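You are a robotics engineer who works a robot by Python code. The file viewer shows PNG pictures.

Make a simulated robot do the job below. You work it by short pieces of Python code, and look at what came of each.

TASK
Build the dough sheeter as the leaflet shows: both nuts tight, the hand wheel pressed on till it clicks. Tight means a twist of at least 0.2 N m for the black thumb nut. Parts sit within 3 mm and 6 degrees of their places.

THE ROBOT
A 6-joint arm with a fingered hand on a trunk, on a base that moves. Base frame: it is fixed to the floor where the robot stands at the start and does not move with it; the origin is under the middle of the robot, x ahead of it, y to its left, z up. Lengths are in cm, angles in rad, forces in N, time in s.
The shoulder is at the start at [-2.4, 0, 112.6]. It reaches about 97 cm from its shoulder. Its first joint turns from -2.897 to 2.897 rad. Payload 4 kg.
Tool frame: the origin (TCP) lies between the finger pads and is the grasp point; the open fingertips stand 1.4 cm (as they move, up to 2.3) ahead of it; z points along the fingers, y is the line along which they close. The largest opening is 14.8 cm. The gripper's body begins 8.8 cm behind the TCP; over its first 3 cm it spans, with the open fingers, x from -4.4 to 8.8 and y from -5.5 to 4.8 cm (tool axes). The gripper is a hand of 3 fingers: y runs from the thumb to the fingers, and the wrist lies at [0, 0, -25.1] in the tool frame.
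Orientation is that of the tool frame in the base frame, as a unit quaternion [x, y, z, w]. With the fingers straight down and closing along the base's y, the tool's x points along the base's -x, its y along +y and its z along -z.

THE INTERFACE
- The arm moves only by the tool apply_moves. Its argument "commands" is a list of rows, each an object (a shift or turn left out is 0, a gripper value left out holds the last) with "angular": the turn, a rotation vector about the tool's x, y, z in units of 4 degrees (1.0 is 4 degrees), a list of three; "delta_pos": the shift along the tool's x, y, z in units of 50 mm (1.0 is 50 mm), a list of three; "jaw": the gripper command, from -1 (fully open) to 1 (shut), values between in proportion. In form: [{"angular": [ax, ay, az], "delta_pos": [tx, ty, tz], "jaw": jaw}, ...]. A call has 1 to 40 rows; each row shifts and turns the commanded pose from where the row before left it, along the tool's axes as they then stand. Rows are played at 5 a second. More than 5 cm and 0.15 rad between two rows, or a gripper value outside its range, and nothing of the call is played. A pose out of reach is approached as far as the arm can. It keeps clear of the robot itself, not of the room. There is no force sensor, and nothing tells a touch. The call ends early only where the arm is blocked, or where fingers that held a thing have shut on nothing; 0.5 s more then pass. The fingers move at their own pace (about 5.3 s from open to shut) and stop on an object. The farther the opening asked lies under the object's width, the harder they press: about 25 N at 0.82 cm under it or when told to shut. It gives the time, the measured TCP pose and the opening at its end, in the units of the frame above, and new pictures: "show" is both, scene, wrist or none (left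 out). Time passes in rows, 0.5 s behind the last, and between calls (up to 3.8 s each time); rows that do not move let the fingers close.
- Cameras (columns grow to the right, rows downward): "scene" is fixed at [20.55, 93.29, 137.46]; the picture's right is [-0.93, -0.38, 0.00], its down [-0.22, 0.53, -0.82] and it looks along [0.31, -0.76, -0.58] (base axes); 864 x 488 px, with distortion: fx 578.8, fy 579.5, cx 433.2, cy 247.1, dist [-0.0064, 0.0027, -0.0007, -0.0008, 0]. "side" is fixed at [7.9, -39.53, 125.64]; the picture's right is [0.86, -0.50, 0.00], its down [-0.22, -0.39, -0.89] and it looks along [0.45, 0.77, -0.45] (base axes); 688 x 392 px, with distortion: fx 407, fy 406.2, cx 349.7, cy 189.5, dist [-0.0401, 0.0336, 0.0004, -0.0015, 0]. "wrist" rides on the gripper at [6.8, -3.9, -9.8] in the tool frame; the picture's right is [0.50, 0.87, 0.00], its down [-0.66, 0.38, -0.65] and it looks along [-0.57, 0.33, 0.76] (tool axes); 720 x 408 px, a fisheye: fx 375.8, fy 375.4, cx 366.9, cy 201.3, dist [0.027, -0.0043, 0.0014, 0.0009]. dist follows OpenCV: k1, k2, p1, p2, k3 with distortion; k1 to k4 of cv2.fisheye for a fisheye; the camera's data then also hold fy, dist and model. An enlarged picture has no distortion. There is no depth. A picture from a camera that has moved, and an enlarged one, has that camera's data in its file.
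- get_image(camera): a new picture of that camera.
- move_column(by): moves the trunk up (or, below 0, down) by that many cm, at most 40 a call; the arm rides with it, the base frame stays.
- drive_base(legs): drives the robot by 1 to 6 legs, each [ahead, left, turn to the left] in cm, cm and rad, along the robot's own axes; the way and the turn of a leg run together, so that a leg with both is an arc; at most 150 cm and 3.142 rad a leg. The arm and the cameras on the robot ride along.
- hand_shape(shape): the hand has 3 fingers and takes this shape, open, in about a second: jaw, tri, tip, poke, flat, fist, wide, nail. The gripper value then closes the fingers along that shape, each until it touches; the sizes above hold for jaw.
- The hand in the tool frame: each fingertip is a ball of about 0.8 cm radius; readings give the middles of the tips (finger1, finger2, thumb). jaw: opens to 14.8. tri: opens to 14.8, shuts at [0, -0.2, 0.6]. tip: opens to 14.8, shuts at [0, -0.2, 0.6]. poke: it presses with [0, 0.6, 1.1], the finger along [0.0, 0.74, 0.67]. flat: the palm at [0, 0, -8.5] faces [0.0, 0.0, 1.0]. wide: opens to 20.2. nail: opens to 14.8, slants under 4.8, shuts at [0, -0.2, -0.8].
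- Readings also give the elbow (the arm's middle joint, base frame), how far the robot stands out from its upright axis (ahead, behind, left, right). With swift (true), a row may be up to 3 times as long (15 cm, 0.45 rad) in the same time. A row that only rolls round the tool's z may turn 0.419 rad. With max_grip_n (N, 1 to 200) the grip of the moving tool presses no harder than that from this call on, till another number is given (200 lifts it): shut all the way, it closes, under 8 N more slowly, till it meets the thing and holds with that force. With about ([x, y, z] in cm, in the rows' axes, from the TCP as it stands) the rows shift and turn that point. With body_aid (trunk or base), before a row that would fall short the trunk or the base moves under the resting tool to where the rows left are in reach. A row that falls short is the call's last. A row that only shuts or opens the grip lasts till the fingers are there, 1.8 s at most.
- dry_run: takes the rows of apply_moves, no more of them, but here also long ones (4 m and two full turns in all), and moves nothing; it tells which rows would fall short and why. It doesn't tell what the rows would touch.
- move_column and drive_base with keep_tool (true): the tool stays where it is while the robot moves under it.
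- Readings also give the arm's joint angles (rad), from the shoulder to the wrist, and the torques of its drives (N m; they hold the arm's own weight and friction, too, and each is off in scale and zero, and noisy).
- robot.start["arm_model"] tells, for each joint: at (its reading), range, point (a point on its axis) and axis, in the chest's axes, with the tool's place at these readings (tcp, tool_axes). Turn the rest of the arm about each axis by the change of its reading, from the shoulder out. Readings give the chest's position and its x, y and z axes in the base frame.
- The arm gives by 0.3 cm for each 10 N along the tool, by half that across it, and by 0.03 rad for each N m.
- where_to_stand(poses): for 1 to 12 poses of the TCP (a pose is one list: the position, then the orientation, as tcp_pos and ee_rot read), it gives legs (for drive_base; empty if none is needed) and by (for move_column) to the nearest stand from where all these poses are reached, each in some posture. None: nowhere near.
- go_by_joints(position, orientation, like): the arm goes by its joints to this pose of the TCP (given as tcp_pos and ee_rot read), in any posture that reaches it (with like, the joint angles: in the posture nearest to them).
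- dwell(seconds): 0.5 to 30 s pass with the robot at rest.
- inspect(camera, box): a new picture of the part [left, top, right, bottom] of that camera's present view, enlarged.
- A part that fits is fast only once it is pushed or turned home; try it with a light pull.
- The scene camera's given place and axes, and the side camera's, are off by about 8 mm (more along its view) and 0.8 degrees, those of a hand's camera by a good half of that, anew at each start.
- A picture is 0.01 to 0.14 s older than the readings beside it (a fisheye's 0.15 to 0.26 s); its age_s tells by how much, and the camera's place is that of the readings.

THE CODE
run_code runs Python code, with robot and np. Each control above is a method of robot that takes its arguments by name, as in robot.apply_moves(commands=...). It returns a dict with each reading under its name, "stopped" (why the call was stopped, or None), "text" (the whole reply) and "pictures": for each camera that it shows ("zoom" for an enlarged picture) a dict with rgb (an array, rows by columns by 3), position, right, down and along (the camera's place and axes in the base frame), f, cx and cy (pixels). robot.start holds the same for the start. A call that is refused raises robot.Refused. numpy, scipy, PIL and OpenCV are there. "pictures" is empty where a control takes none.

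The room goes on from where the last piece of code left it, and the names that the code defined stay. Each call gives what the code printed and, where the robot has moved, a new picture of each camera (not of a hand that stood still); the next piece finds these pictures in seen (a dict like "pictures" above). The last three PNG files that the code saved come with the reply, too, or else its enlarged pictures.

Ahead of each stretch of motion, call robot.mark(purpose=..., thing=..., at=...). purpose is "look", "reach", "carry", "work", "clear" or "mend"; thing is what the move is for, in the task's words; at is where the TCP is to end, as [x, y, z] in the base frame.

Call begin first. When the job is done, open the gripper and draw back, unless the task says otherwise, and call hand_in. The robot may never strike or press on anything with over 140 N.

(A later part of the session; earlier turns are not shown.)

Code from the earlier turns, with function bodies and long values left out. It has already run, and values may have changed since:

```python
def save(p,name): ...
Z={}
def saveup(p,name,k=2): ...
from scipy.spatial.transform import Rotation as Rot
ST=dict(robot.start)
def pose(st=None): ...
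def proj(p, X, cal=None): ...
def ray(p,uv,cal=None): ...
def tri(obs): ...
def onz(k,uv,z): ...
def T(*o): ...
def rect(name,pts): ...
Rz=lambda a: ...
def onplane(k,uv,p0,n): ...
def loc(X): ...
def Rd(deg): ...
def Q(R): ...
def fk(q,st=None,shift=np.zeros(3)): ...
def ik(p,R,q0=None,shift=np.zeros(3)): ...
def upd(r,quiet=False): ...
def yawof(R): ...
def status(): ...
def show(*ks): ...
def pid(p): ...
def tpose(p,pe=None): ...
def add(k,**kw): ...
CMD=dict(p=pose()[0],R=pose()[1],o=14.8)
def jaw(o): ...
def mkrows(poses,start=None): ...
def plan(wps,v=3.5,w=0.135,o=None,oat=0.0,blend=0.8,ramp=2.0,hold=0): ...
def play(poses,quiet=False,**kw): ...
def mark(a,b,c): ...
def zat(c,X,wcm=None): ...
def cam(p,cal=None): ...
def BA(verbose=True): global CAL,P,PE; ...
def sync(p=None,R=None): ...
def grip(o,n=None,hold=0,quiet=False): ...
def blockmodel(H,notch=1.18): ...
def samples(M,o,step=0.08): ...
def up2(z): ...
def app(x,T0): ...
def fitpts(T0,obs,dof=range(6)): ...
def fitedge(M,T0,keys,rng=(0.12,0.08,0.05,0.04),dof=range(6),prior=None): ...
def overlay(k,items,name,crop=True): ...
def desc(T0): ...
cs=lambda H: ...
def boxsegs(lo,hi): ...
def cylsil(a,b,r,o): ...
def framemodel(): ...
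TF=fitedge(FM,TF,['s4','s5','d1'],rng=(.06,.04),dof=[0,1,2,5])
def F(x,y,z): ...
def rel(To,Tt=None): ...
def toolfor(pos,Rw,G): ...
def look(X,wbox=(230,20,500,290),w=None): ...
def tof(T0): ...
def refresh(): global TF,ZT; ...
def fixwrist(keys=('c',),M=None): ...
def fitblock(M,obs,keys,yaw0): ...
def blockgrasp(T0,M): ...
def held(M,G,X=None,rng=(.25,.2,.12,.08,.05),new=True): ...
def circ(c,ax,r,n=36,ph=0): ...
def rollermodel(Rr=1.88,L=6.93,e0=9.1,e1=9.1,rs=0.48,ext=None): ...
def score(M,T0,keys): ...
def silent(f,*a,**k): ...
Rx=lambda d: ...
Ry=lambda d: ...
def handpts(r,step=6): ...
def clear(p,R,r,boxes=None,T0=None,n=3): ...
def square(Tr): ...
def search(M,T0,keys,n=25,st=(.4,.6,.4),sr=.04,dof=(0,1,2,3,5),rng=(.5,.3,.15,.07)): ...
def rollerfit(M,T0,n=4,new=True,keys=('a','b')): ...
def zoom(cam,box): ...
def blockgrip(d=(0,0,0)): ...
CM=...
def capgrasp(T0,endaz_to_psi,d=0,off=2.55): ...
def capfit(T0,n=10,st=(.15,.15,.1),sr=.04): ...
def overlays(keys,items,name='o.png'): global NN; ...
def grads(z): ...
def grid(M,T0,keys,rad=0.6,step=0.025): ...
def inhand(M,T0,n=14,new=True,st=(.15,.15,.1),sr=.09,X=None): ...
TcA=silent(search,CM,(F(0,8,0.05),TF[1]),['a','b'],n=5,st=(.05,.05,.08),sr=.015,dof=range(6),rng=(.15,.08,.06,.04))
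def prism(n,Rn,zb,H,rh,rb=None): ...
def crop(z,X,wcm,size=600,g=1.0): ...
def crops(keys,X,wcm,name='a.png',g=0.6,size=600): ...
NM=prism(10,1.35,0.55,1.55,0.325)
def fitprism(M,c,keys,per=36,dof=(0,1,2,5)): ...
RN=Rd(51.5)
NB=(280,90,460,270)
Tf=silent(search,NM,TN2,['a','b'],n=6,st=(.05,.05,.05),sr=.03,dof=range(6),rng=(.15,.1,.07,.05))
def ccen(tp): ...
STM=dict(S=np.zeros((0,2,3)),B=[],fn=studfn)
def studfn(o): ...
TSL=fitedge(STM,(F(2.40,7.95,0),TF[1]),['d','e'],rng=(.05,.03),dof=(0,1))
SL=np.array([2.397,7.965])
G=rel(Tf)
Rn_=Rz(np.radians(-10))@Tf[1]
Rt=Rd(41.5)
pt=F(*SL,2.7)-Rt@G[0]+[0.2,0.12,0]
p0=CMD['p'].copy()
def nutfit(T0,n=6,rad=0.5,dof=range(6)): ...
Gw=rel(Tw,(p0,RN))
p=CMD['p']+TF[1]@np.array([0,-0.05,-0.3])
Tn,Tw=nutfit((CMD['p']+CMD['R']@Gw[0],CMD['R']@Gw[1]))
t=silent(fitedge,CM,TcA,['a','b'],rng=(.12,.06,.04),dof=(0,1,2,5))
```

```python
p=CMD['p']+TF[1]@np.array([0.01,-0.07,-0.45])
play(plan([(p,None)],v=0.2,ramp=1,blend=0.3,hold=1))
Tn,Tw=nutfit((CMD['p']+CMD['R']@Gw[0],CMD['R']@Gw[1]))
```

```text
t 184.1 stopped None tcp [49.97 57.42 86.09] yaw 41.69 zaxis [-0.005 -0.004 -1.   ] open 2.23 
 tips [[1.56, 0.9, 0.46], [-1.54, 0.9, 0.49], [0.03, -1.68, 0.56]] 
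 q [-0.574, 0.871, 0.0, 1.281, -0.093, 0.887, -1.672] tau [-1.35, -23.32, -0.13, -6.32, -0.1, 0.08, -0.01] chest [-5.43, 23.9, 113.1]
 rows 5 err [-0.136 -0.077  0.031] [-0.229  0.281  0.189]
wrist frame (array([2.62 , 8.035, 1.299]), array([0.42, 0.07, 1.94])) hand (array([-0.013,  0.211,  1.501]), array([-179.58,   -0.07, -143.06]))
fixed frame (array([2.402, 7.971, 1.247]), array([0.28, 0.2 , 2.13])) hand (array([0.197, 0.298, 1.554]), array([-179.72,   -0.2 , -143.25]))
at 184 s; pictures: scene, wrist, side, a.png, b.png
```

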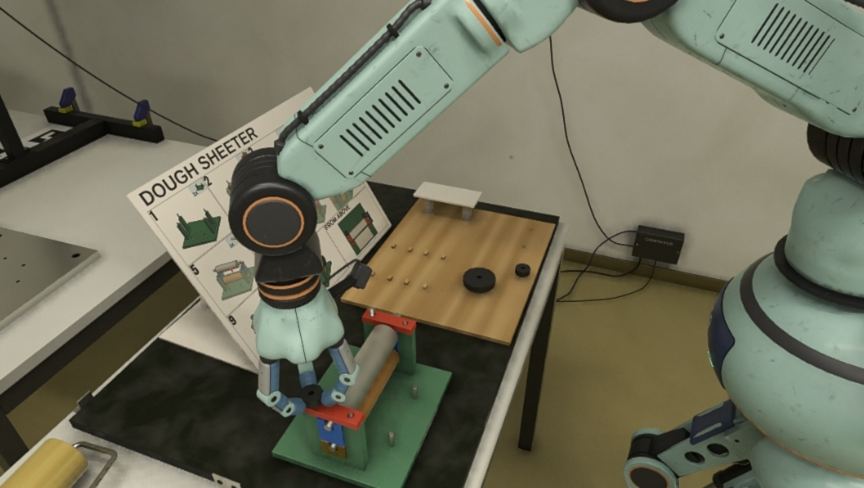

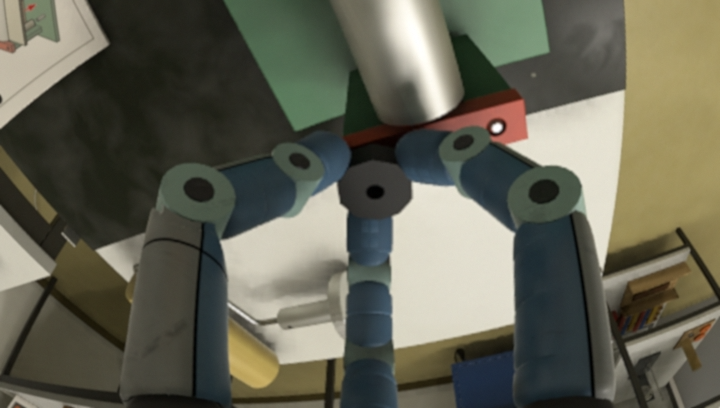

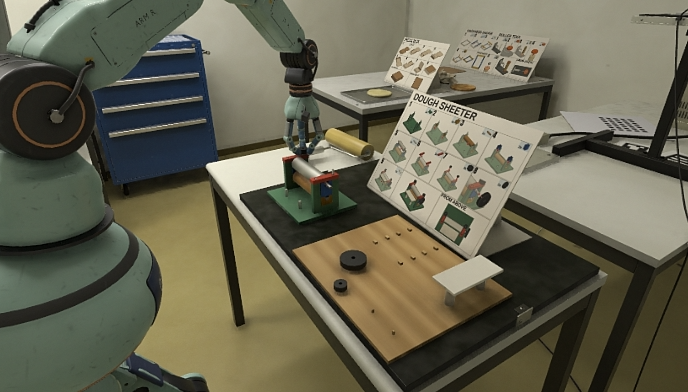

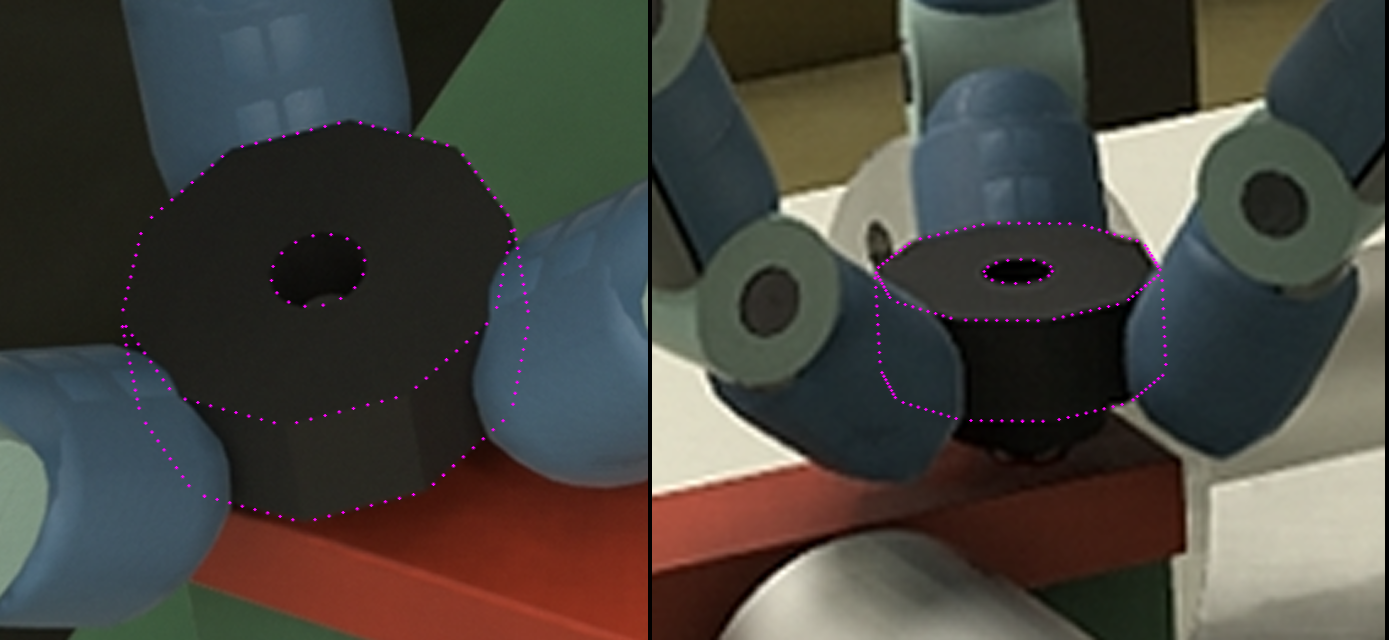

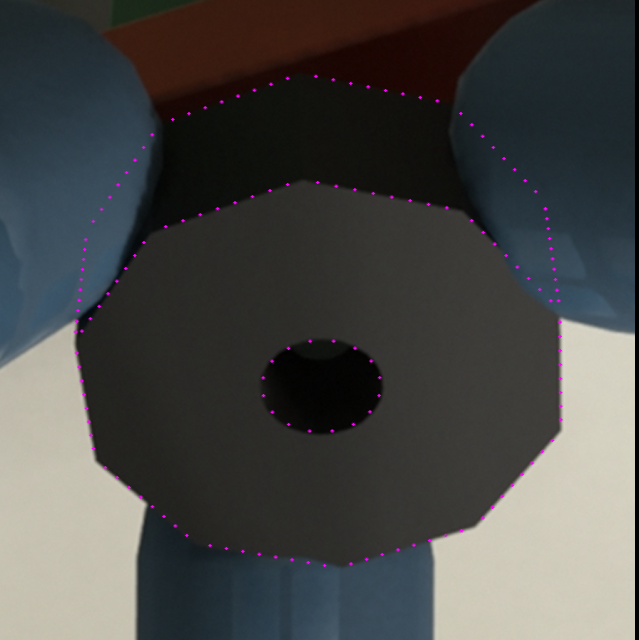

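```python
def roll(ang,dz=0.0,about=(0,0),step=0.38,o=None,quiet=False,hold=0,**kw):
    n=int(np.ceil(abs(ang)/step-1e-9)); a=ang/n
    rows=[{'angular':[0,0,a/np.radians(4)]} for i in range(n)]
    if dz:
        for r_ in rows: r_['delta_pos']=[0,0,dz/n/5]
    if o is not None: rows[0]['jaw']=jaw(o)
    ab=np.array([about[0],about[1],0.0])
    if np.any(ab): kw['about']=[float(v) for v in ab]
    r=robot.apply_moves(commands=rows+[{}]*hold,**kw); upd(r,True)
    R=CMD['R']; R2=R@Rz(ang); CMD['p']=CMD['p']+R@ab-R2@ab+R[:,2]*dz; CMD['R']=R2
    if r['stopped']: print('STOPPED',r['text']); CMD['p'],CMD['R']=pose()
    if not quiet:
        status(); p,R=pose(); print(' err',p-CMD['p'],np.degrees(Rot.from_matrix(R@CMD['R'].T).as_rotvec()))
    return r
Gw=rel(Tw)
try: roll(np.radians(120),dz=0.12,about=(0.02,0.15),step=0.3,hold=1)
except robot.Refused as e: print('refused',e)
Tn,Tw=nutfit((CMD['p']+CMD['R']@Gw[0],CMD['R']@Gw[1]))
```

```text
t 185.9 stopped None tcp [49.67 57.45 85.93] yaw -78.55 zaxis [ 0.  0. -1.] open 2.24 
 tips [[1.56, 0.9, 0.46], [-1.54, 0.9, 0.49], [-0.01, -1.72, 0.48]] 
 q [-0.579, 0.866, 0.0, 1.299, -0.098, 0.871, 0.436] tau [-0.26, -21.39, -0.07, -5.5, -0.4, -0.07, 0.02] chest [-5.46, 23.91, 113.1]
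 err [-0.179 -0.097 -0.009] [ 0.     0.    -0.055]
wrist frame (array([2.658, 7.958, 1.221]), array([   0.91,    0.59, -115.76])) hand (array([0.007, 0.174, 1.459]), array([-179.09,   -0.59, -145.36]))
fixed frame (array([2.405, 7.973, 1.212]), array([  -0.08,    0.28, -116.55])) hand (array([ 0.06 , -0.074,  1.469]), array([ 179.92,   -0.28, -144.57]))
at 186 s; pictures: scene, wrist, side, a.png, b.png
```

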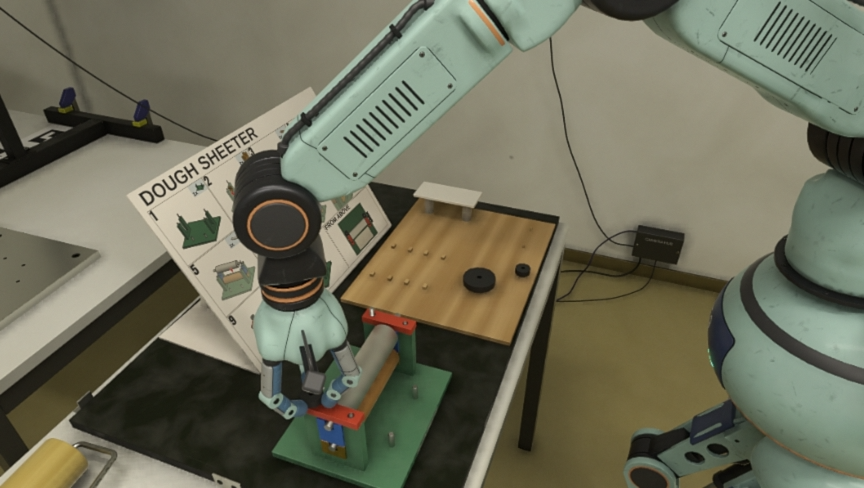

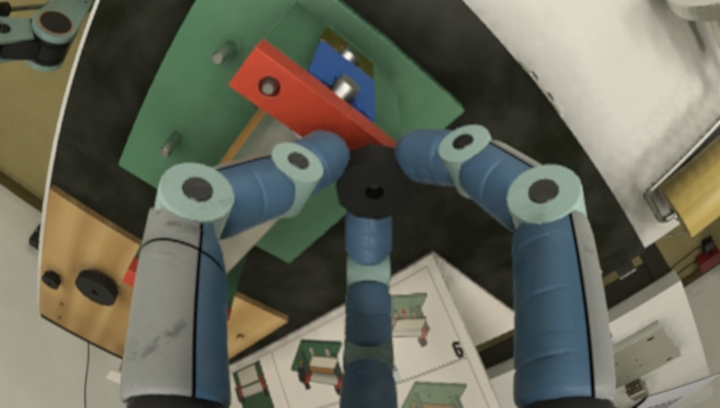

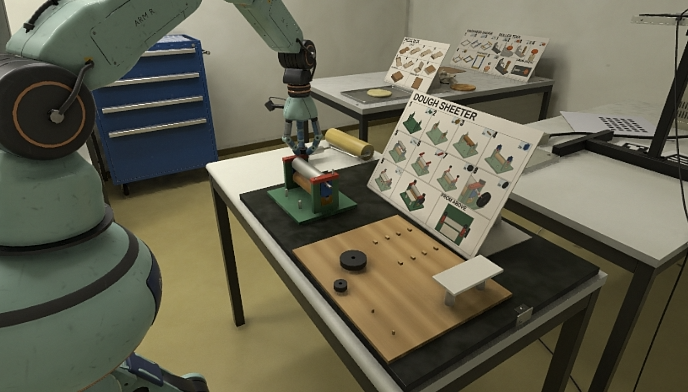

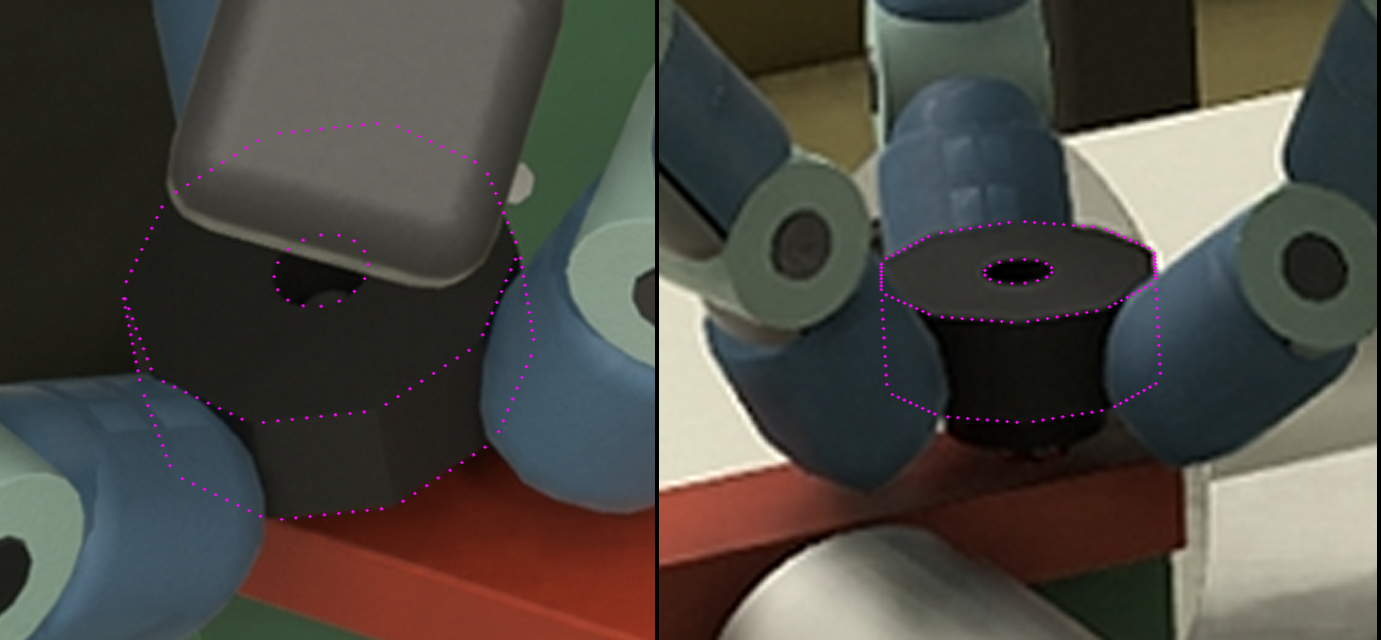

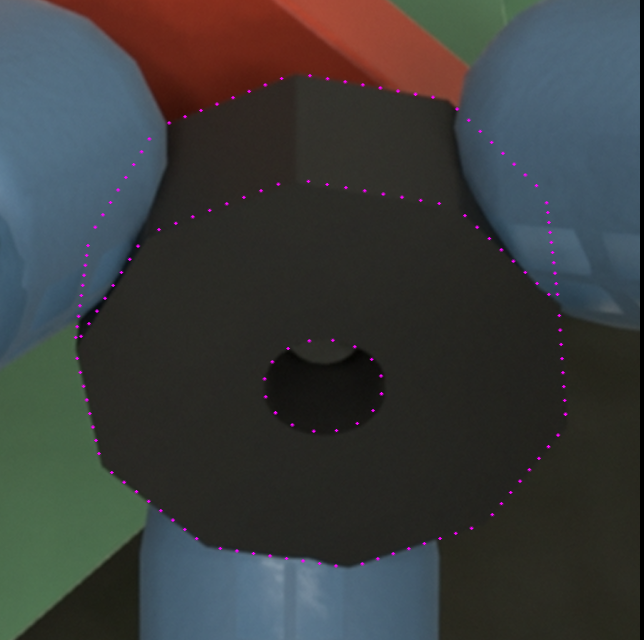

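```python
roll(np.radians(135),dz=0.0,about=(0.02,0.15),step=0.38)
def regrip(ang,dz,shift=(0,0),n=10,o=3.2):
    grip(o,quiet=True)
    k=int(np.ceil(abs(ang)/0.405)); p0,R0_=CMD['p'].copy(),CMD['R'].copy(); d=R0_@np.r_[shift,dz]
    play([(p0+d*min(1,(i+1)/2),R0_@Rz(-ang*(i+1)/k),None) for i in range(k)],quiet=True)
    grip(0,n,quiet=True)
regrip(np.radians(324),-0.22,(0.02,0.13))
status()
Tn,Tw=nutfit((F(2.4,7.97,1.17),CMD['R']@Gw[1]))
```

```text
t 187.9 stopped None tcp [49.92 57.72 85.98] yaw 146.54 zaxis [ 0.001  0.002 -1.   ] open 2.27 
 tips [[1.56, 0.9, 0.46], [-1.69, 0.87, 0.42], [-0.05, -1.82, 0.58]] 
 q [-0.576, 0.871, 0.0, 1.286, -0.089, 0.876, 2.782] tau [0.12, -21.68, 0.22, -4.82, -0.26, 0.8, -0.03] chest [-5.41, 23.93, 113.1]
 err [-0.138 -0.012  0.041] [ 0.11  -0.033  0.036]
t 193.7 stopped None tcp [49.96 57.64 86.13] yaw 110.52 zaxis [-0.001 -0.004 -1.   ] open 2.27 
 tips [[1.52, 0.86, 0.55], [-1.76, 1.02, 0.52], [0.04, -2.0, 0.6]] 
 q [-0.578, 0.867, 0.0, 1.288, -0.098, 0.88, -2.866] tau [-1.87, -23.88, -0.01, -6.38, -0.06, 0.29, -0.04] chest [-5.41, 23.91, 113.1]
wrist frame (array([2.575, 8.1  , 1.339]), array([ 0.42, -0.13, 73.12])) hand (array([-0.132,  0.03 ,  1.561]), array([-179.58,    0.13, -145.24]))
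fixed frame (array([2.41 , 7.957, 1.173]), array([ 0.05, -0.17, 73.04])) hand (array([-0.046,  0.231,  1.727]), array([-179.95,    0.17, -145.16]))
at 194 s; pictures: scene, wrist, side, a.png, b.png
```

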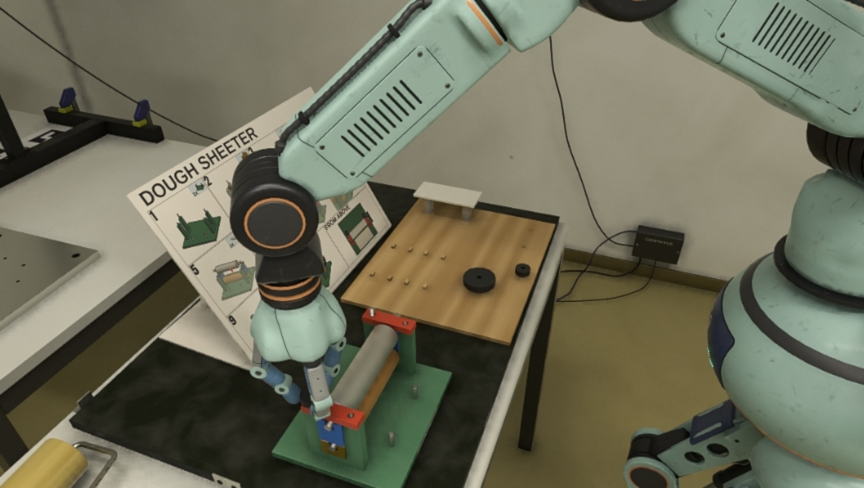

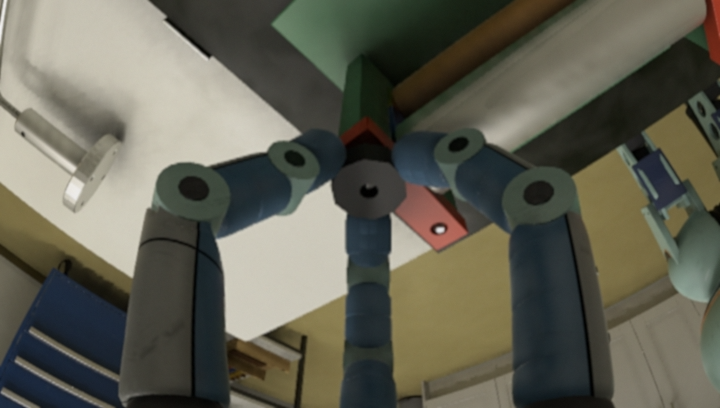

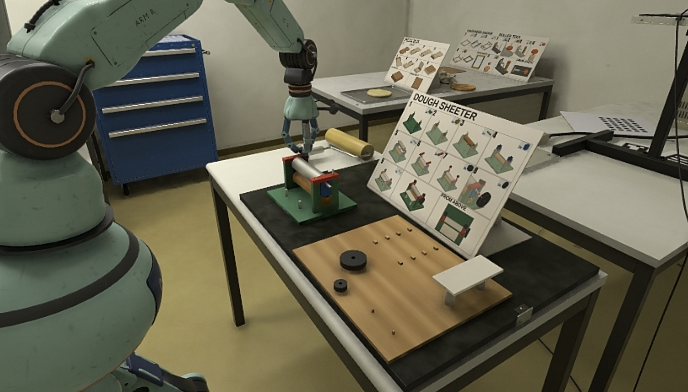

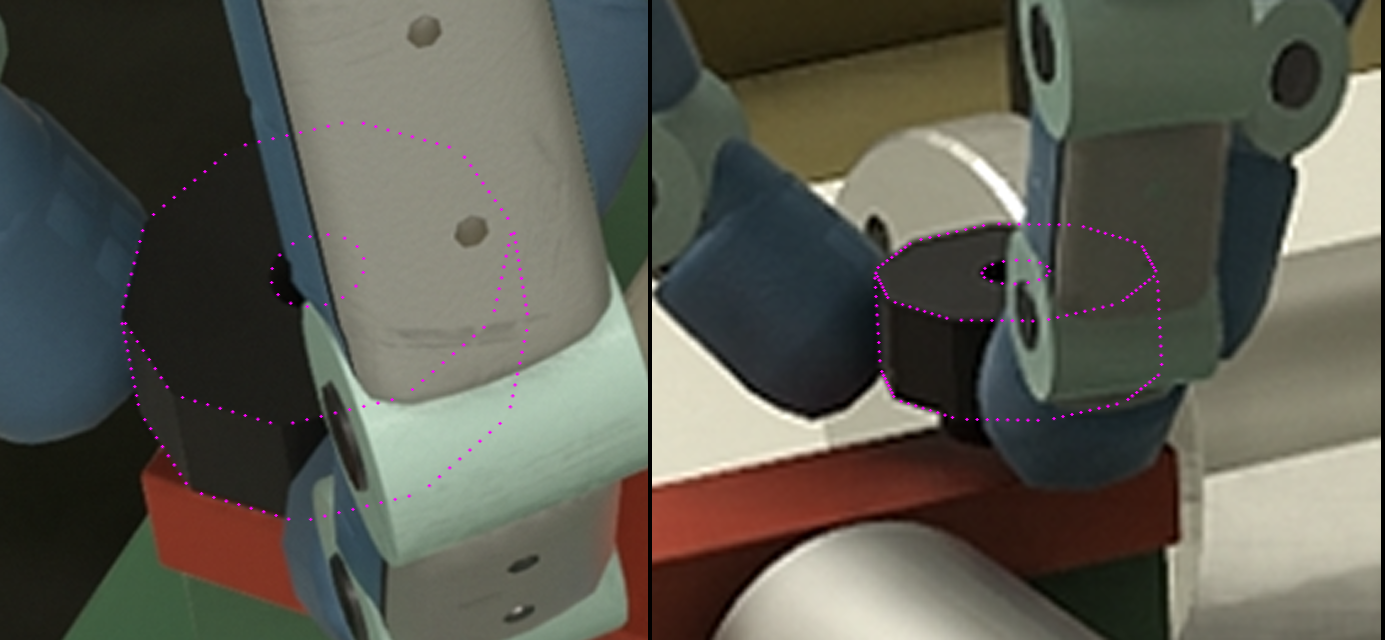

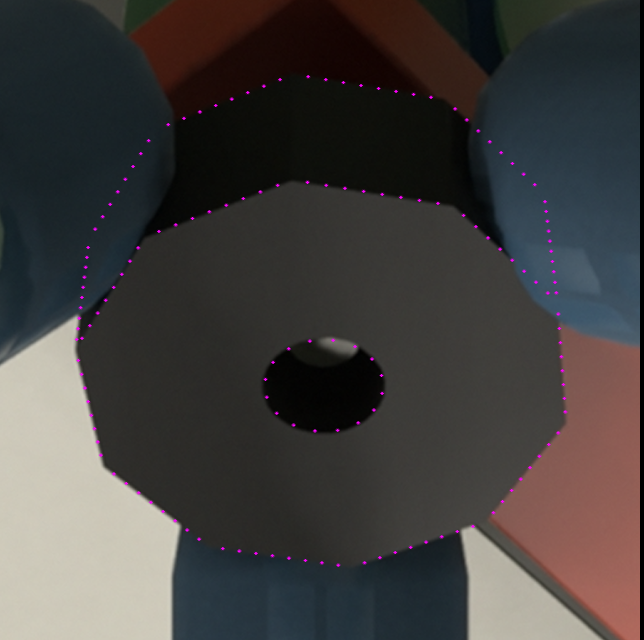

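```python
ab=(-0.15,-0.06); print(ccen(np.array(ST['fingertips'])[:,:2]))
roll(np.radians(324),dz=0.1,about=ab,step=0.38)
Gw=rel(Tw,Z['c']['pose'])
t7=ST['joint torques'][-1]
if t7<0.1:
    regrip(np.radians(324),0.0,ab,n=18)
    status(); print(ccen(np.array(ST['fingertips'])[:,:2]))
Tn,Tw=nutfit((F(2.4,7.97,1.08),CMD['R']@Gw[1]))
```

```text
(array([-0.17 , -0.079]), np.float64(1.9328532156787495))
t 197.2 stopped None tcp [50.02 57.61 85.97] yaw 146.39 zaxis [-0.003 -0.003 -1.   ] open 2.28 
 tips [[1.41, 0.89, 0.45], [-1.8, 0.87, 0.61], [0.05, -1.91, 0.49]] 
 q [-0.574, 0.874, 0.0, 1.279, -0.093, 0.883, 2.784] tau [0.26, -23.97, 0.19, -7.85, -0.59, -0.3, -0.15] chest [-5.44, 23.93, 113.1]
 err [-0.078 -0.032 -0.089] [-0.186  0.176 -0.107]
t 202.8 stopped None tcp [49.76 57.72 86.05] yaw 110.52 zaxis [-0.003  0.002 -1.   ] open 2.14 
 tips [[1.59, 1.01, 0.43], [-1.6, 0.77, 0.6], [0.02, -1.69, 0.52]] 
 q [-0.578, 0.873, 0.0, 1.283, -0.091, 0.881, -2.873] tau [-0.79, -23.93, 0.14, -7.27, -0.3, 0.02, -0.01] chest [-5.43, 23.92, 113.1]
(array([0.055, 0.096]), np.float64(1.7866136327370612))
wrist frame (array([2.586, 8.078, 1.235]), array([ 0.11,  0.05, 74.61])) hand (array([0.042, 0.087, 1.566]), array([-179.89,   -0.05, -146.73]))
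fixed frame (array([2.396, 7.96 , 1.077]), array([ 0.67, -0.23, 74.46])) hand (array([0.096, 0.304, 1.723]), array([-179.33,    0.23, -146.58]))
at 203 s; pictures: scene, wrist, side, a.png, b.png
```

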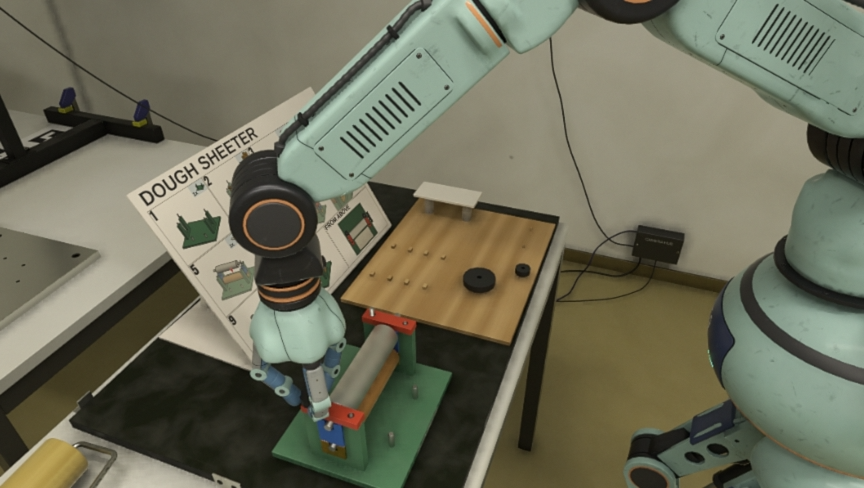

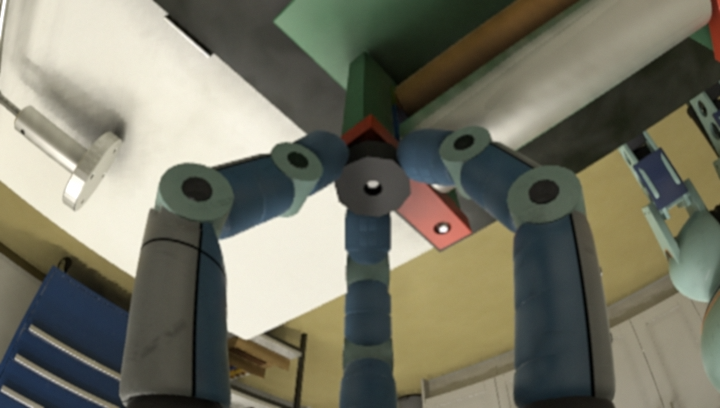

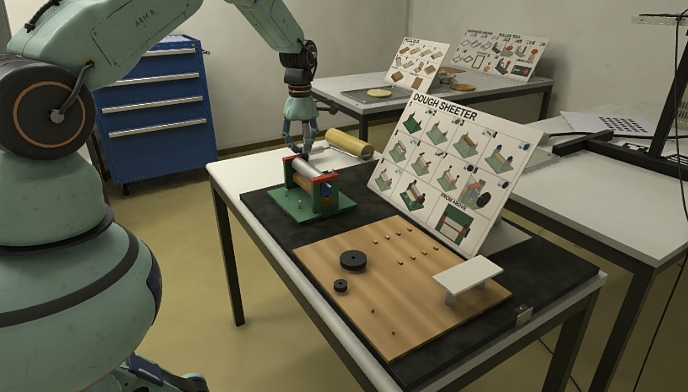

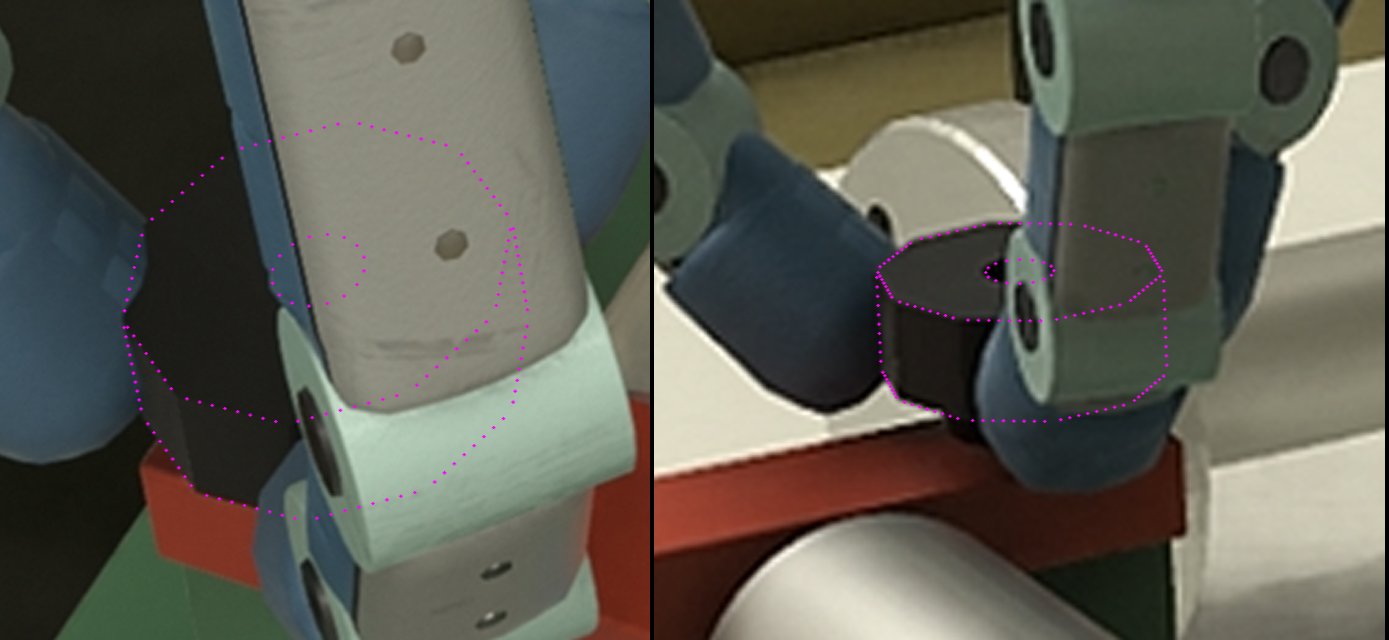

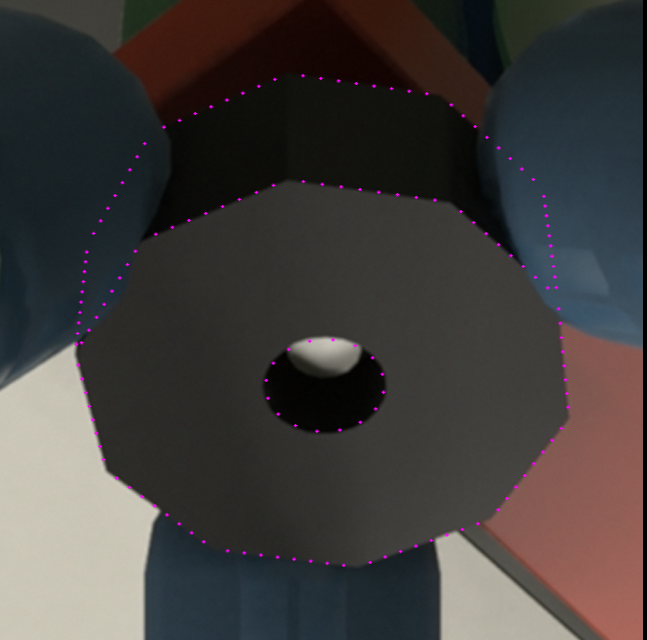

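```python
ab=(0.05,0.09); Gw=rel(Tw); LOG=[]
def nutyaw():
    global Gw
    Z['c']=zoom('wrist',NB); T0=(CMD['p']+CMD['R']@Gw[0],CMD['R']@Gw[1]); best=[]
    for d in (0,6,12,18,24,-6):
        t=silent(fitedge,NM,(T0[0],Rz(np.radians(d))@T0[1]),['c'],rng=(.2,.1,.06,.04),dof=(0,1,2,5)); best.append((score(NM,t,['c']),t))
    t=max(best,key=lambda a:a[0])[1]; Gw=rel(t); return desc(Gw)
def step(deg,dz=0,st=0.3):
    r=roll(np.radians(deg),dz=dz,about=ab,step=st,quiet=True); print(deg,'j7',ST['joint angles'][-1],'tau',ST['joint torques'],'open',ST['opening'],'nut',nutyaw()); return ST['joint torques'][-1]
t7=step(125,0.04,0.38)
for i in range(6):
    if t7>0.08 or ST['stopped']: break
    t7=step(32,0.008)
```

```text
125 j7 -0.689 tau [-3.67, -23.54, 0.12, -5.51, 0.63, 0.45, -0.01] open 2.14 nut (array([0.094, 0.103, 1.503]), array([-179.89,   -0.05, -150.36]))
32 j7 -0.131 tau [-2.71, -23.48, 0.27, -6.61, 0.72, -0.04, -0.09] open 2.14 nut (array([0.087, 0.104, 1.501]), array([-179.89,   -0.05,  174.21]))
32 j7 0.433 tau [-3.51, -23.63, 0.21, -6.15, 0.54, 0.04, -0.02] open 2.14 nut (array([0.091, 0.122, 1.51 ]), array([-179.89,   -0.05,  173.58]))
32 j7 0.995 tau [-3.62, -23.0, -0.01, -6.65, 0.57, -0.16, -0.02] open 2.13 nut (array([0.084, 0.128, 1.521]), array([-179.89,   -0.05,  137.85]))
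32 j7 1.553 tau [-2.09, -22.34, 0.2, -6.36, 0.02, 0.03, -0.05] open 2.14 nut (array([0.117, 0.141, 1.52 ]), array([-179.89,   -0.05,  100.84]))
32 j7 2.114 tau [-1.38, -23.29, -0.07, -7.29, -0.05, 0.16, -0.02] open 2.19 nut (array([0.097, 0.118, 1.518]), array([-179.89,   -0.05,  101.5 ]))
32 j7 2.667 tau [0.28, -23.53, 0.01, -6.63, -0.56, 0.28, 0.02] open 2.13 nut (array([0.1  , 0.069, 1.501]), array([-179.89,   -0.05,  102.23]))
at 210 s; pictures: scene, wrist, side, 424_zoom.png, 426_zoom.png, 428_zoom.png
```

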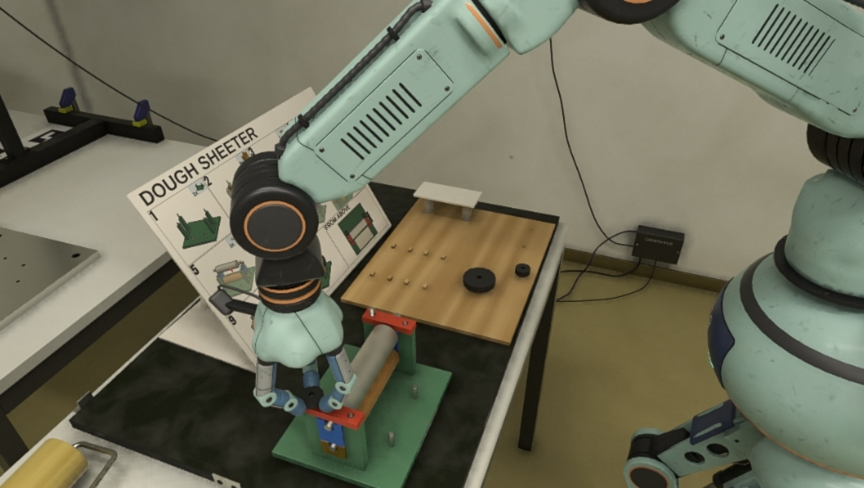

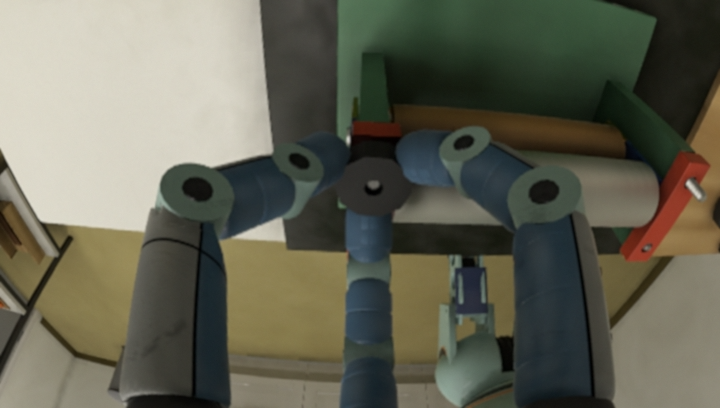

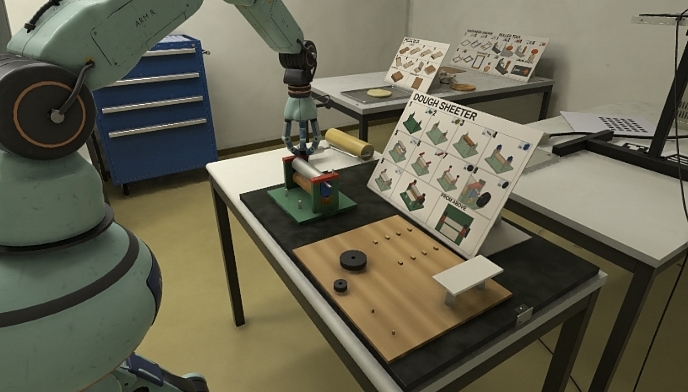

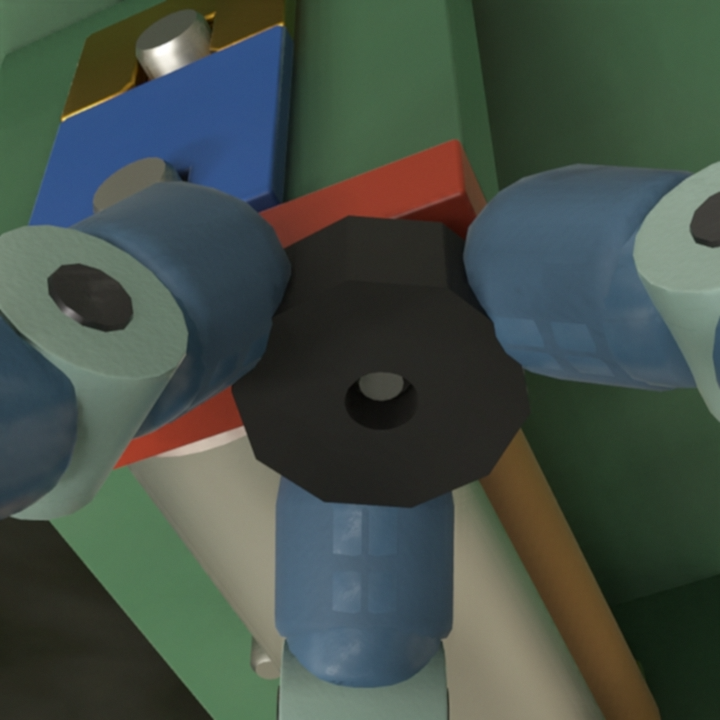

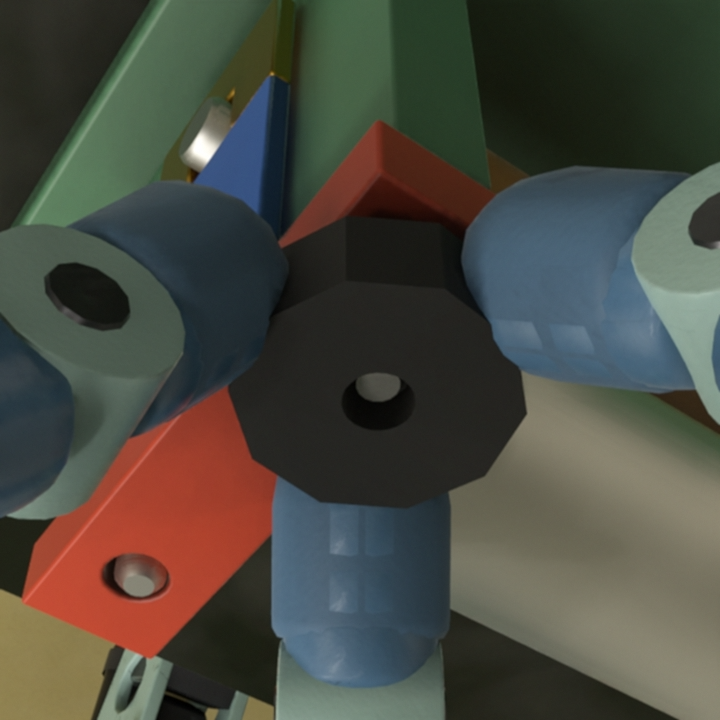

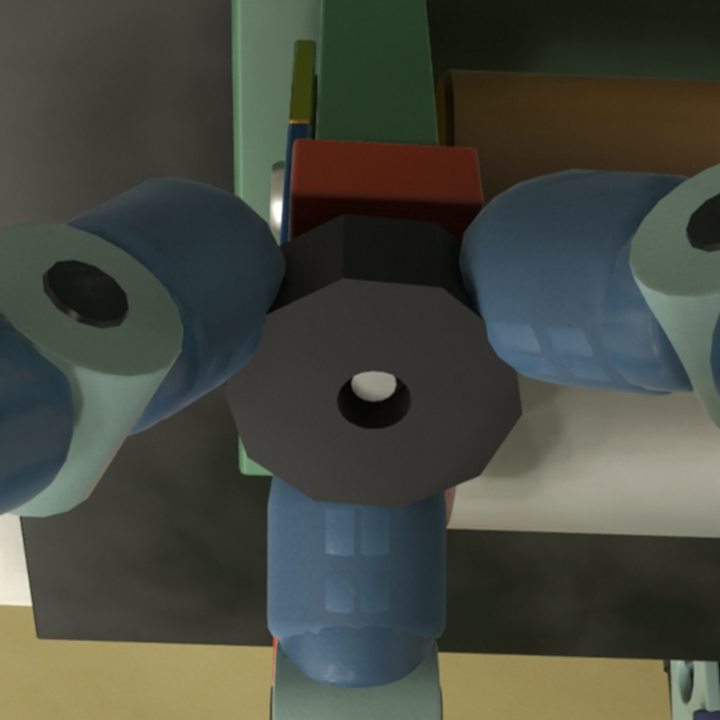

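```python
Tn,Tw=nutfit((CMD['p']+CMD['R']@Gw[0],CMD['R']@Gw[1]))
t=silent(fitedge,CM,TcA,['a','b'],rng=(.12,.06,.04),dof=(0,1,2,5)); print('cap',desc(tof(t)),desc(tof(TcA)))
crops(['a','b'],F(2.4,7.96,1.3),4.5,'b.png')
```

```text
wrist frame (array([2.646, 8.069, 1.218]), array([   0.05,    0.27, -131.42])) hand (array([0.103, 0.061, 1.495]), array([-179.95,   -0.27,  102.3 ]))
fixed frame (array([2.411, 7.968, 1.001]), array([   0.01,    0.47, -130.3 ])) hand (array([-0.053,  0.263,  1.711]), array([-179.99,   -0.47,  101.18]))
cap (array([-0.011,  7.934, -0.018]), array([ 0.25, -0.07, -1.24])) (array([ 0.013,  7.935, -0.017]), array([ 0.25, -0.07, -1.31]))
at 210 s; pictures: a.png, b.png
```

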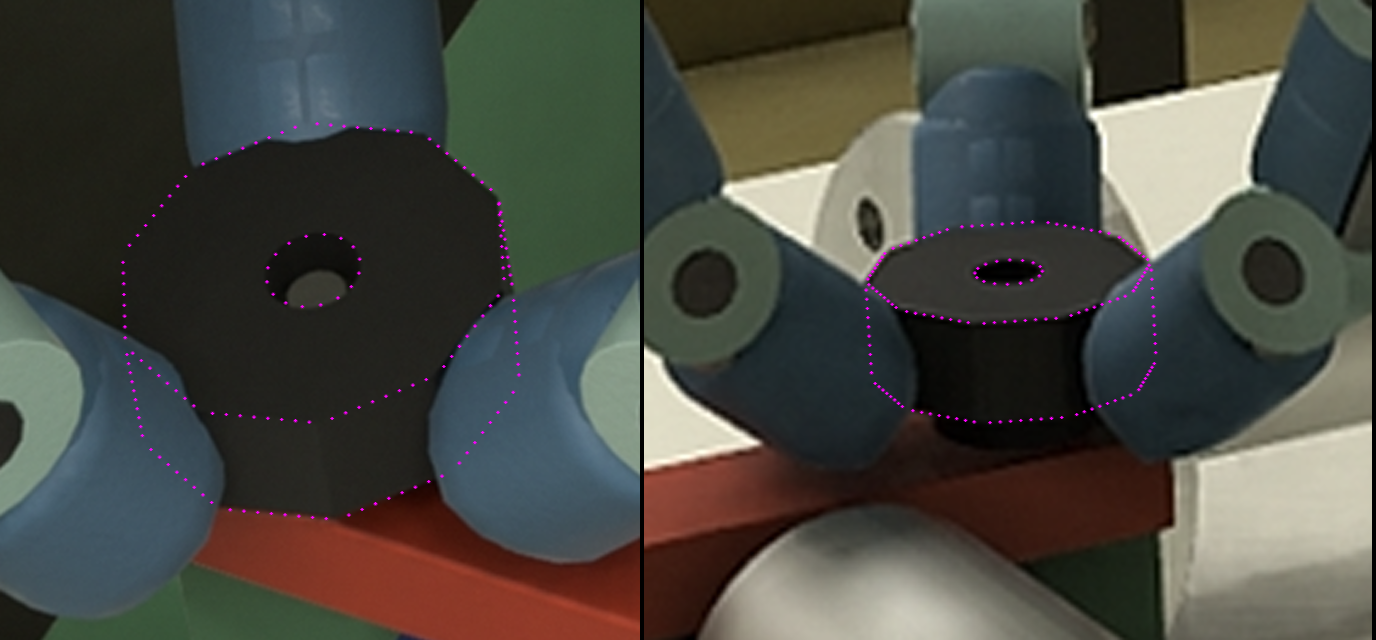

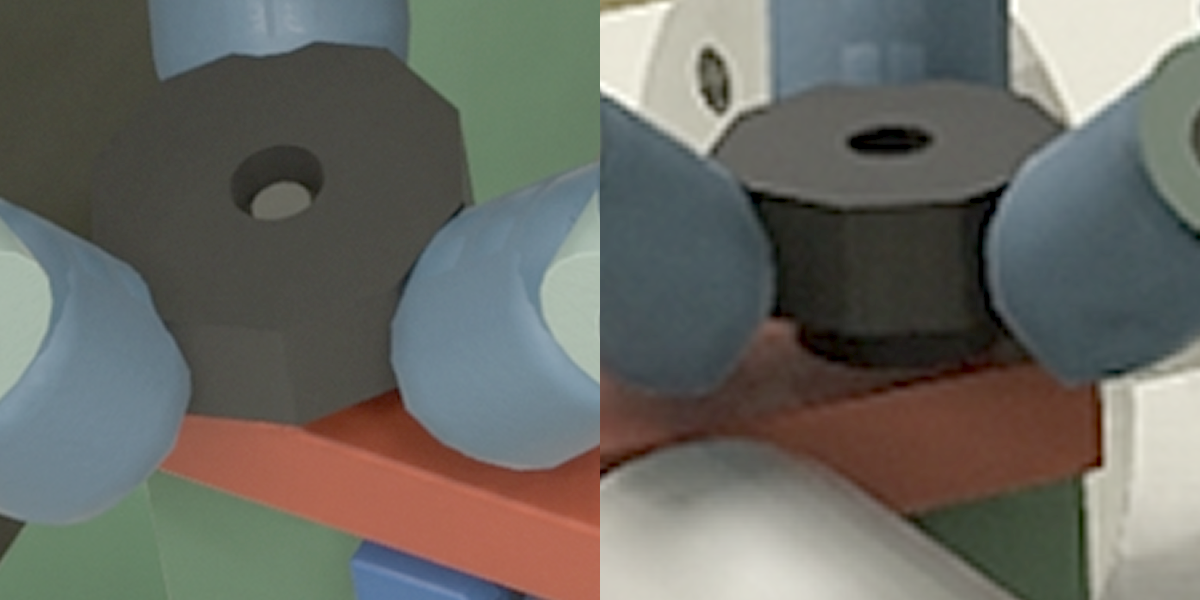

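```python
Gw=rel(Tw)
regrip(np.radians(180),0.08,(0.03,0.03),n=22)
c_=ccen(np.array(ST['fingertips'])[:,:2])[0]; print(c_,ST['joint torques'],nutyaw())
ab=tuple((c_+Gw[0][:2])/2)
for i in range(5):
    t7=step(24,0.006,0.22)
    if t7>0.12 or ST['stopped']: break
show('c')
```

```text
[-0.061  0.025] [-2.22, -24.35, 0.03, -7.48, 0.17, -0.03, -0.1] (array([ 0.012, -0.126,  1.407]), array([-179.95,   -0.27,  103.39]))
24 j7 -0.068 tau [-4.04, -27.32, 0.17, -8.7, 0.61, -0.04, 0.02] open 2.18 nut (array([ 0.063, -0.101,  1.38 ]), array([-179.95,   -0.27,  102.96]))
24 j7 0.342 tau [-13.56, -26.64, 0.34, -9.12, 4.1, -1.97, 0.62] open 2.18 nut (array([ 0.12 , -0.067,  1.418]), array([-179.95,   -0.27,  106.01]))
at 216 s; pictures: scene, wrist, side, a.png
```

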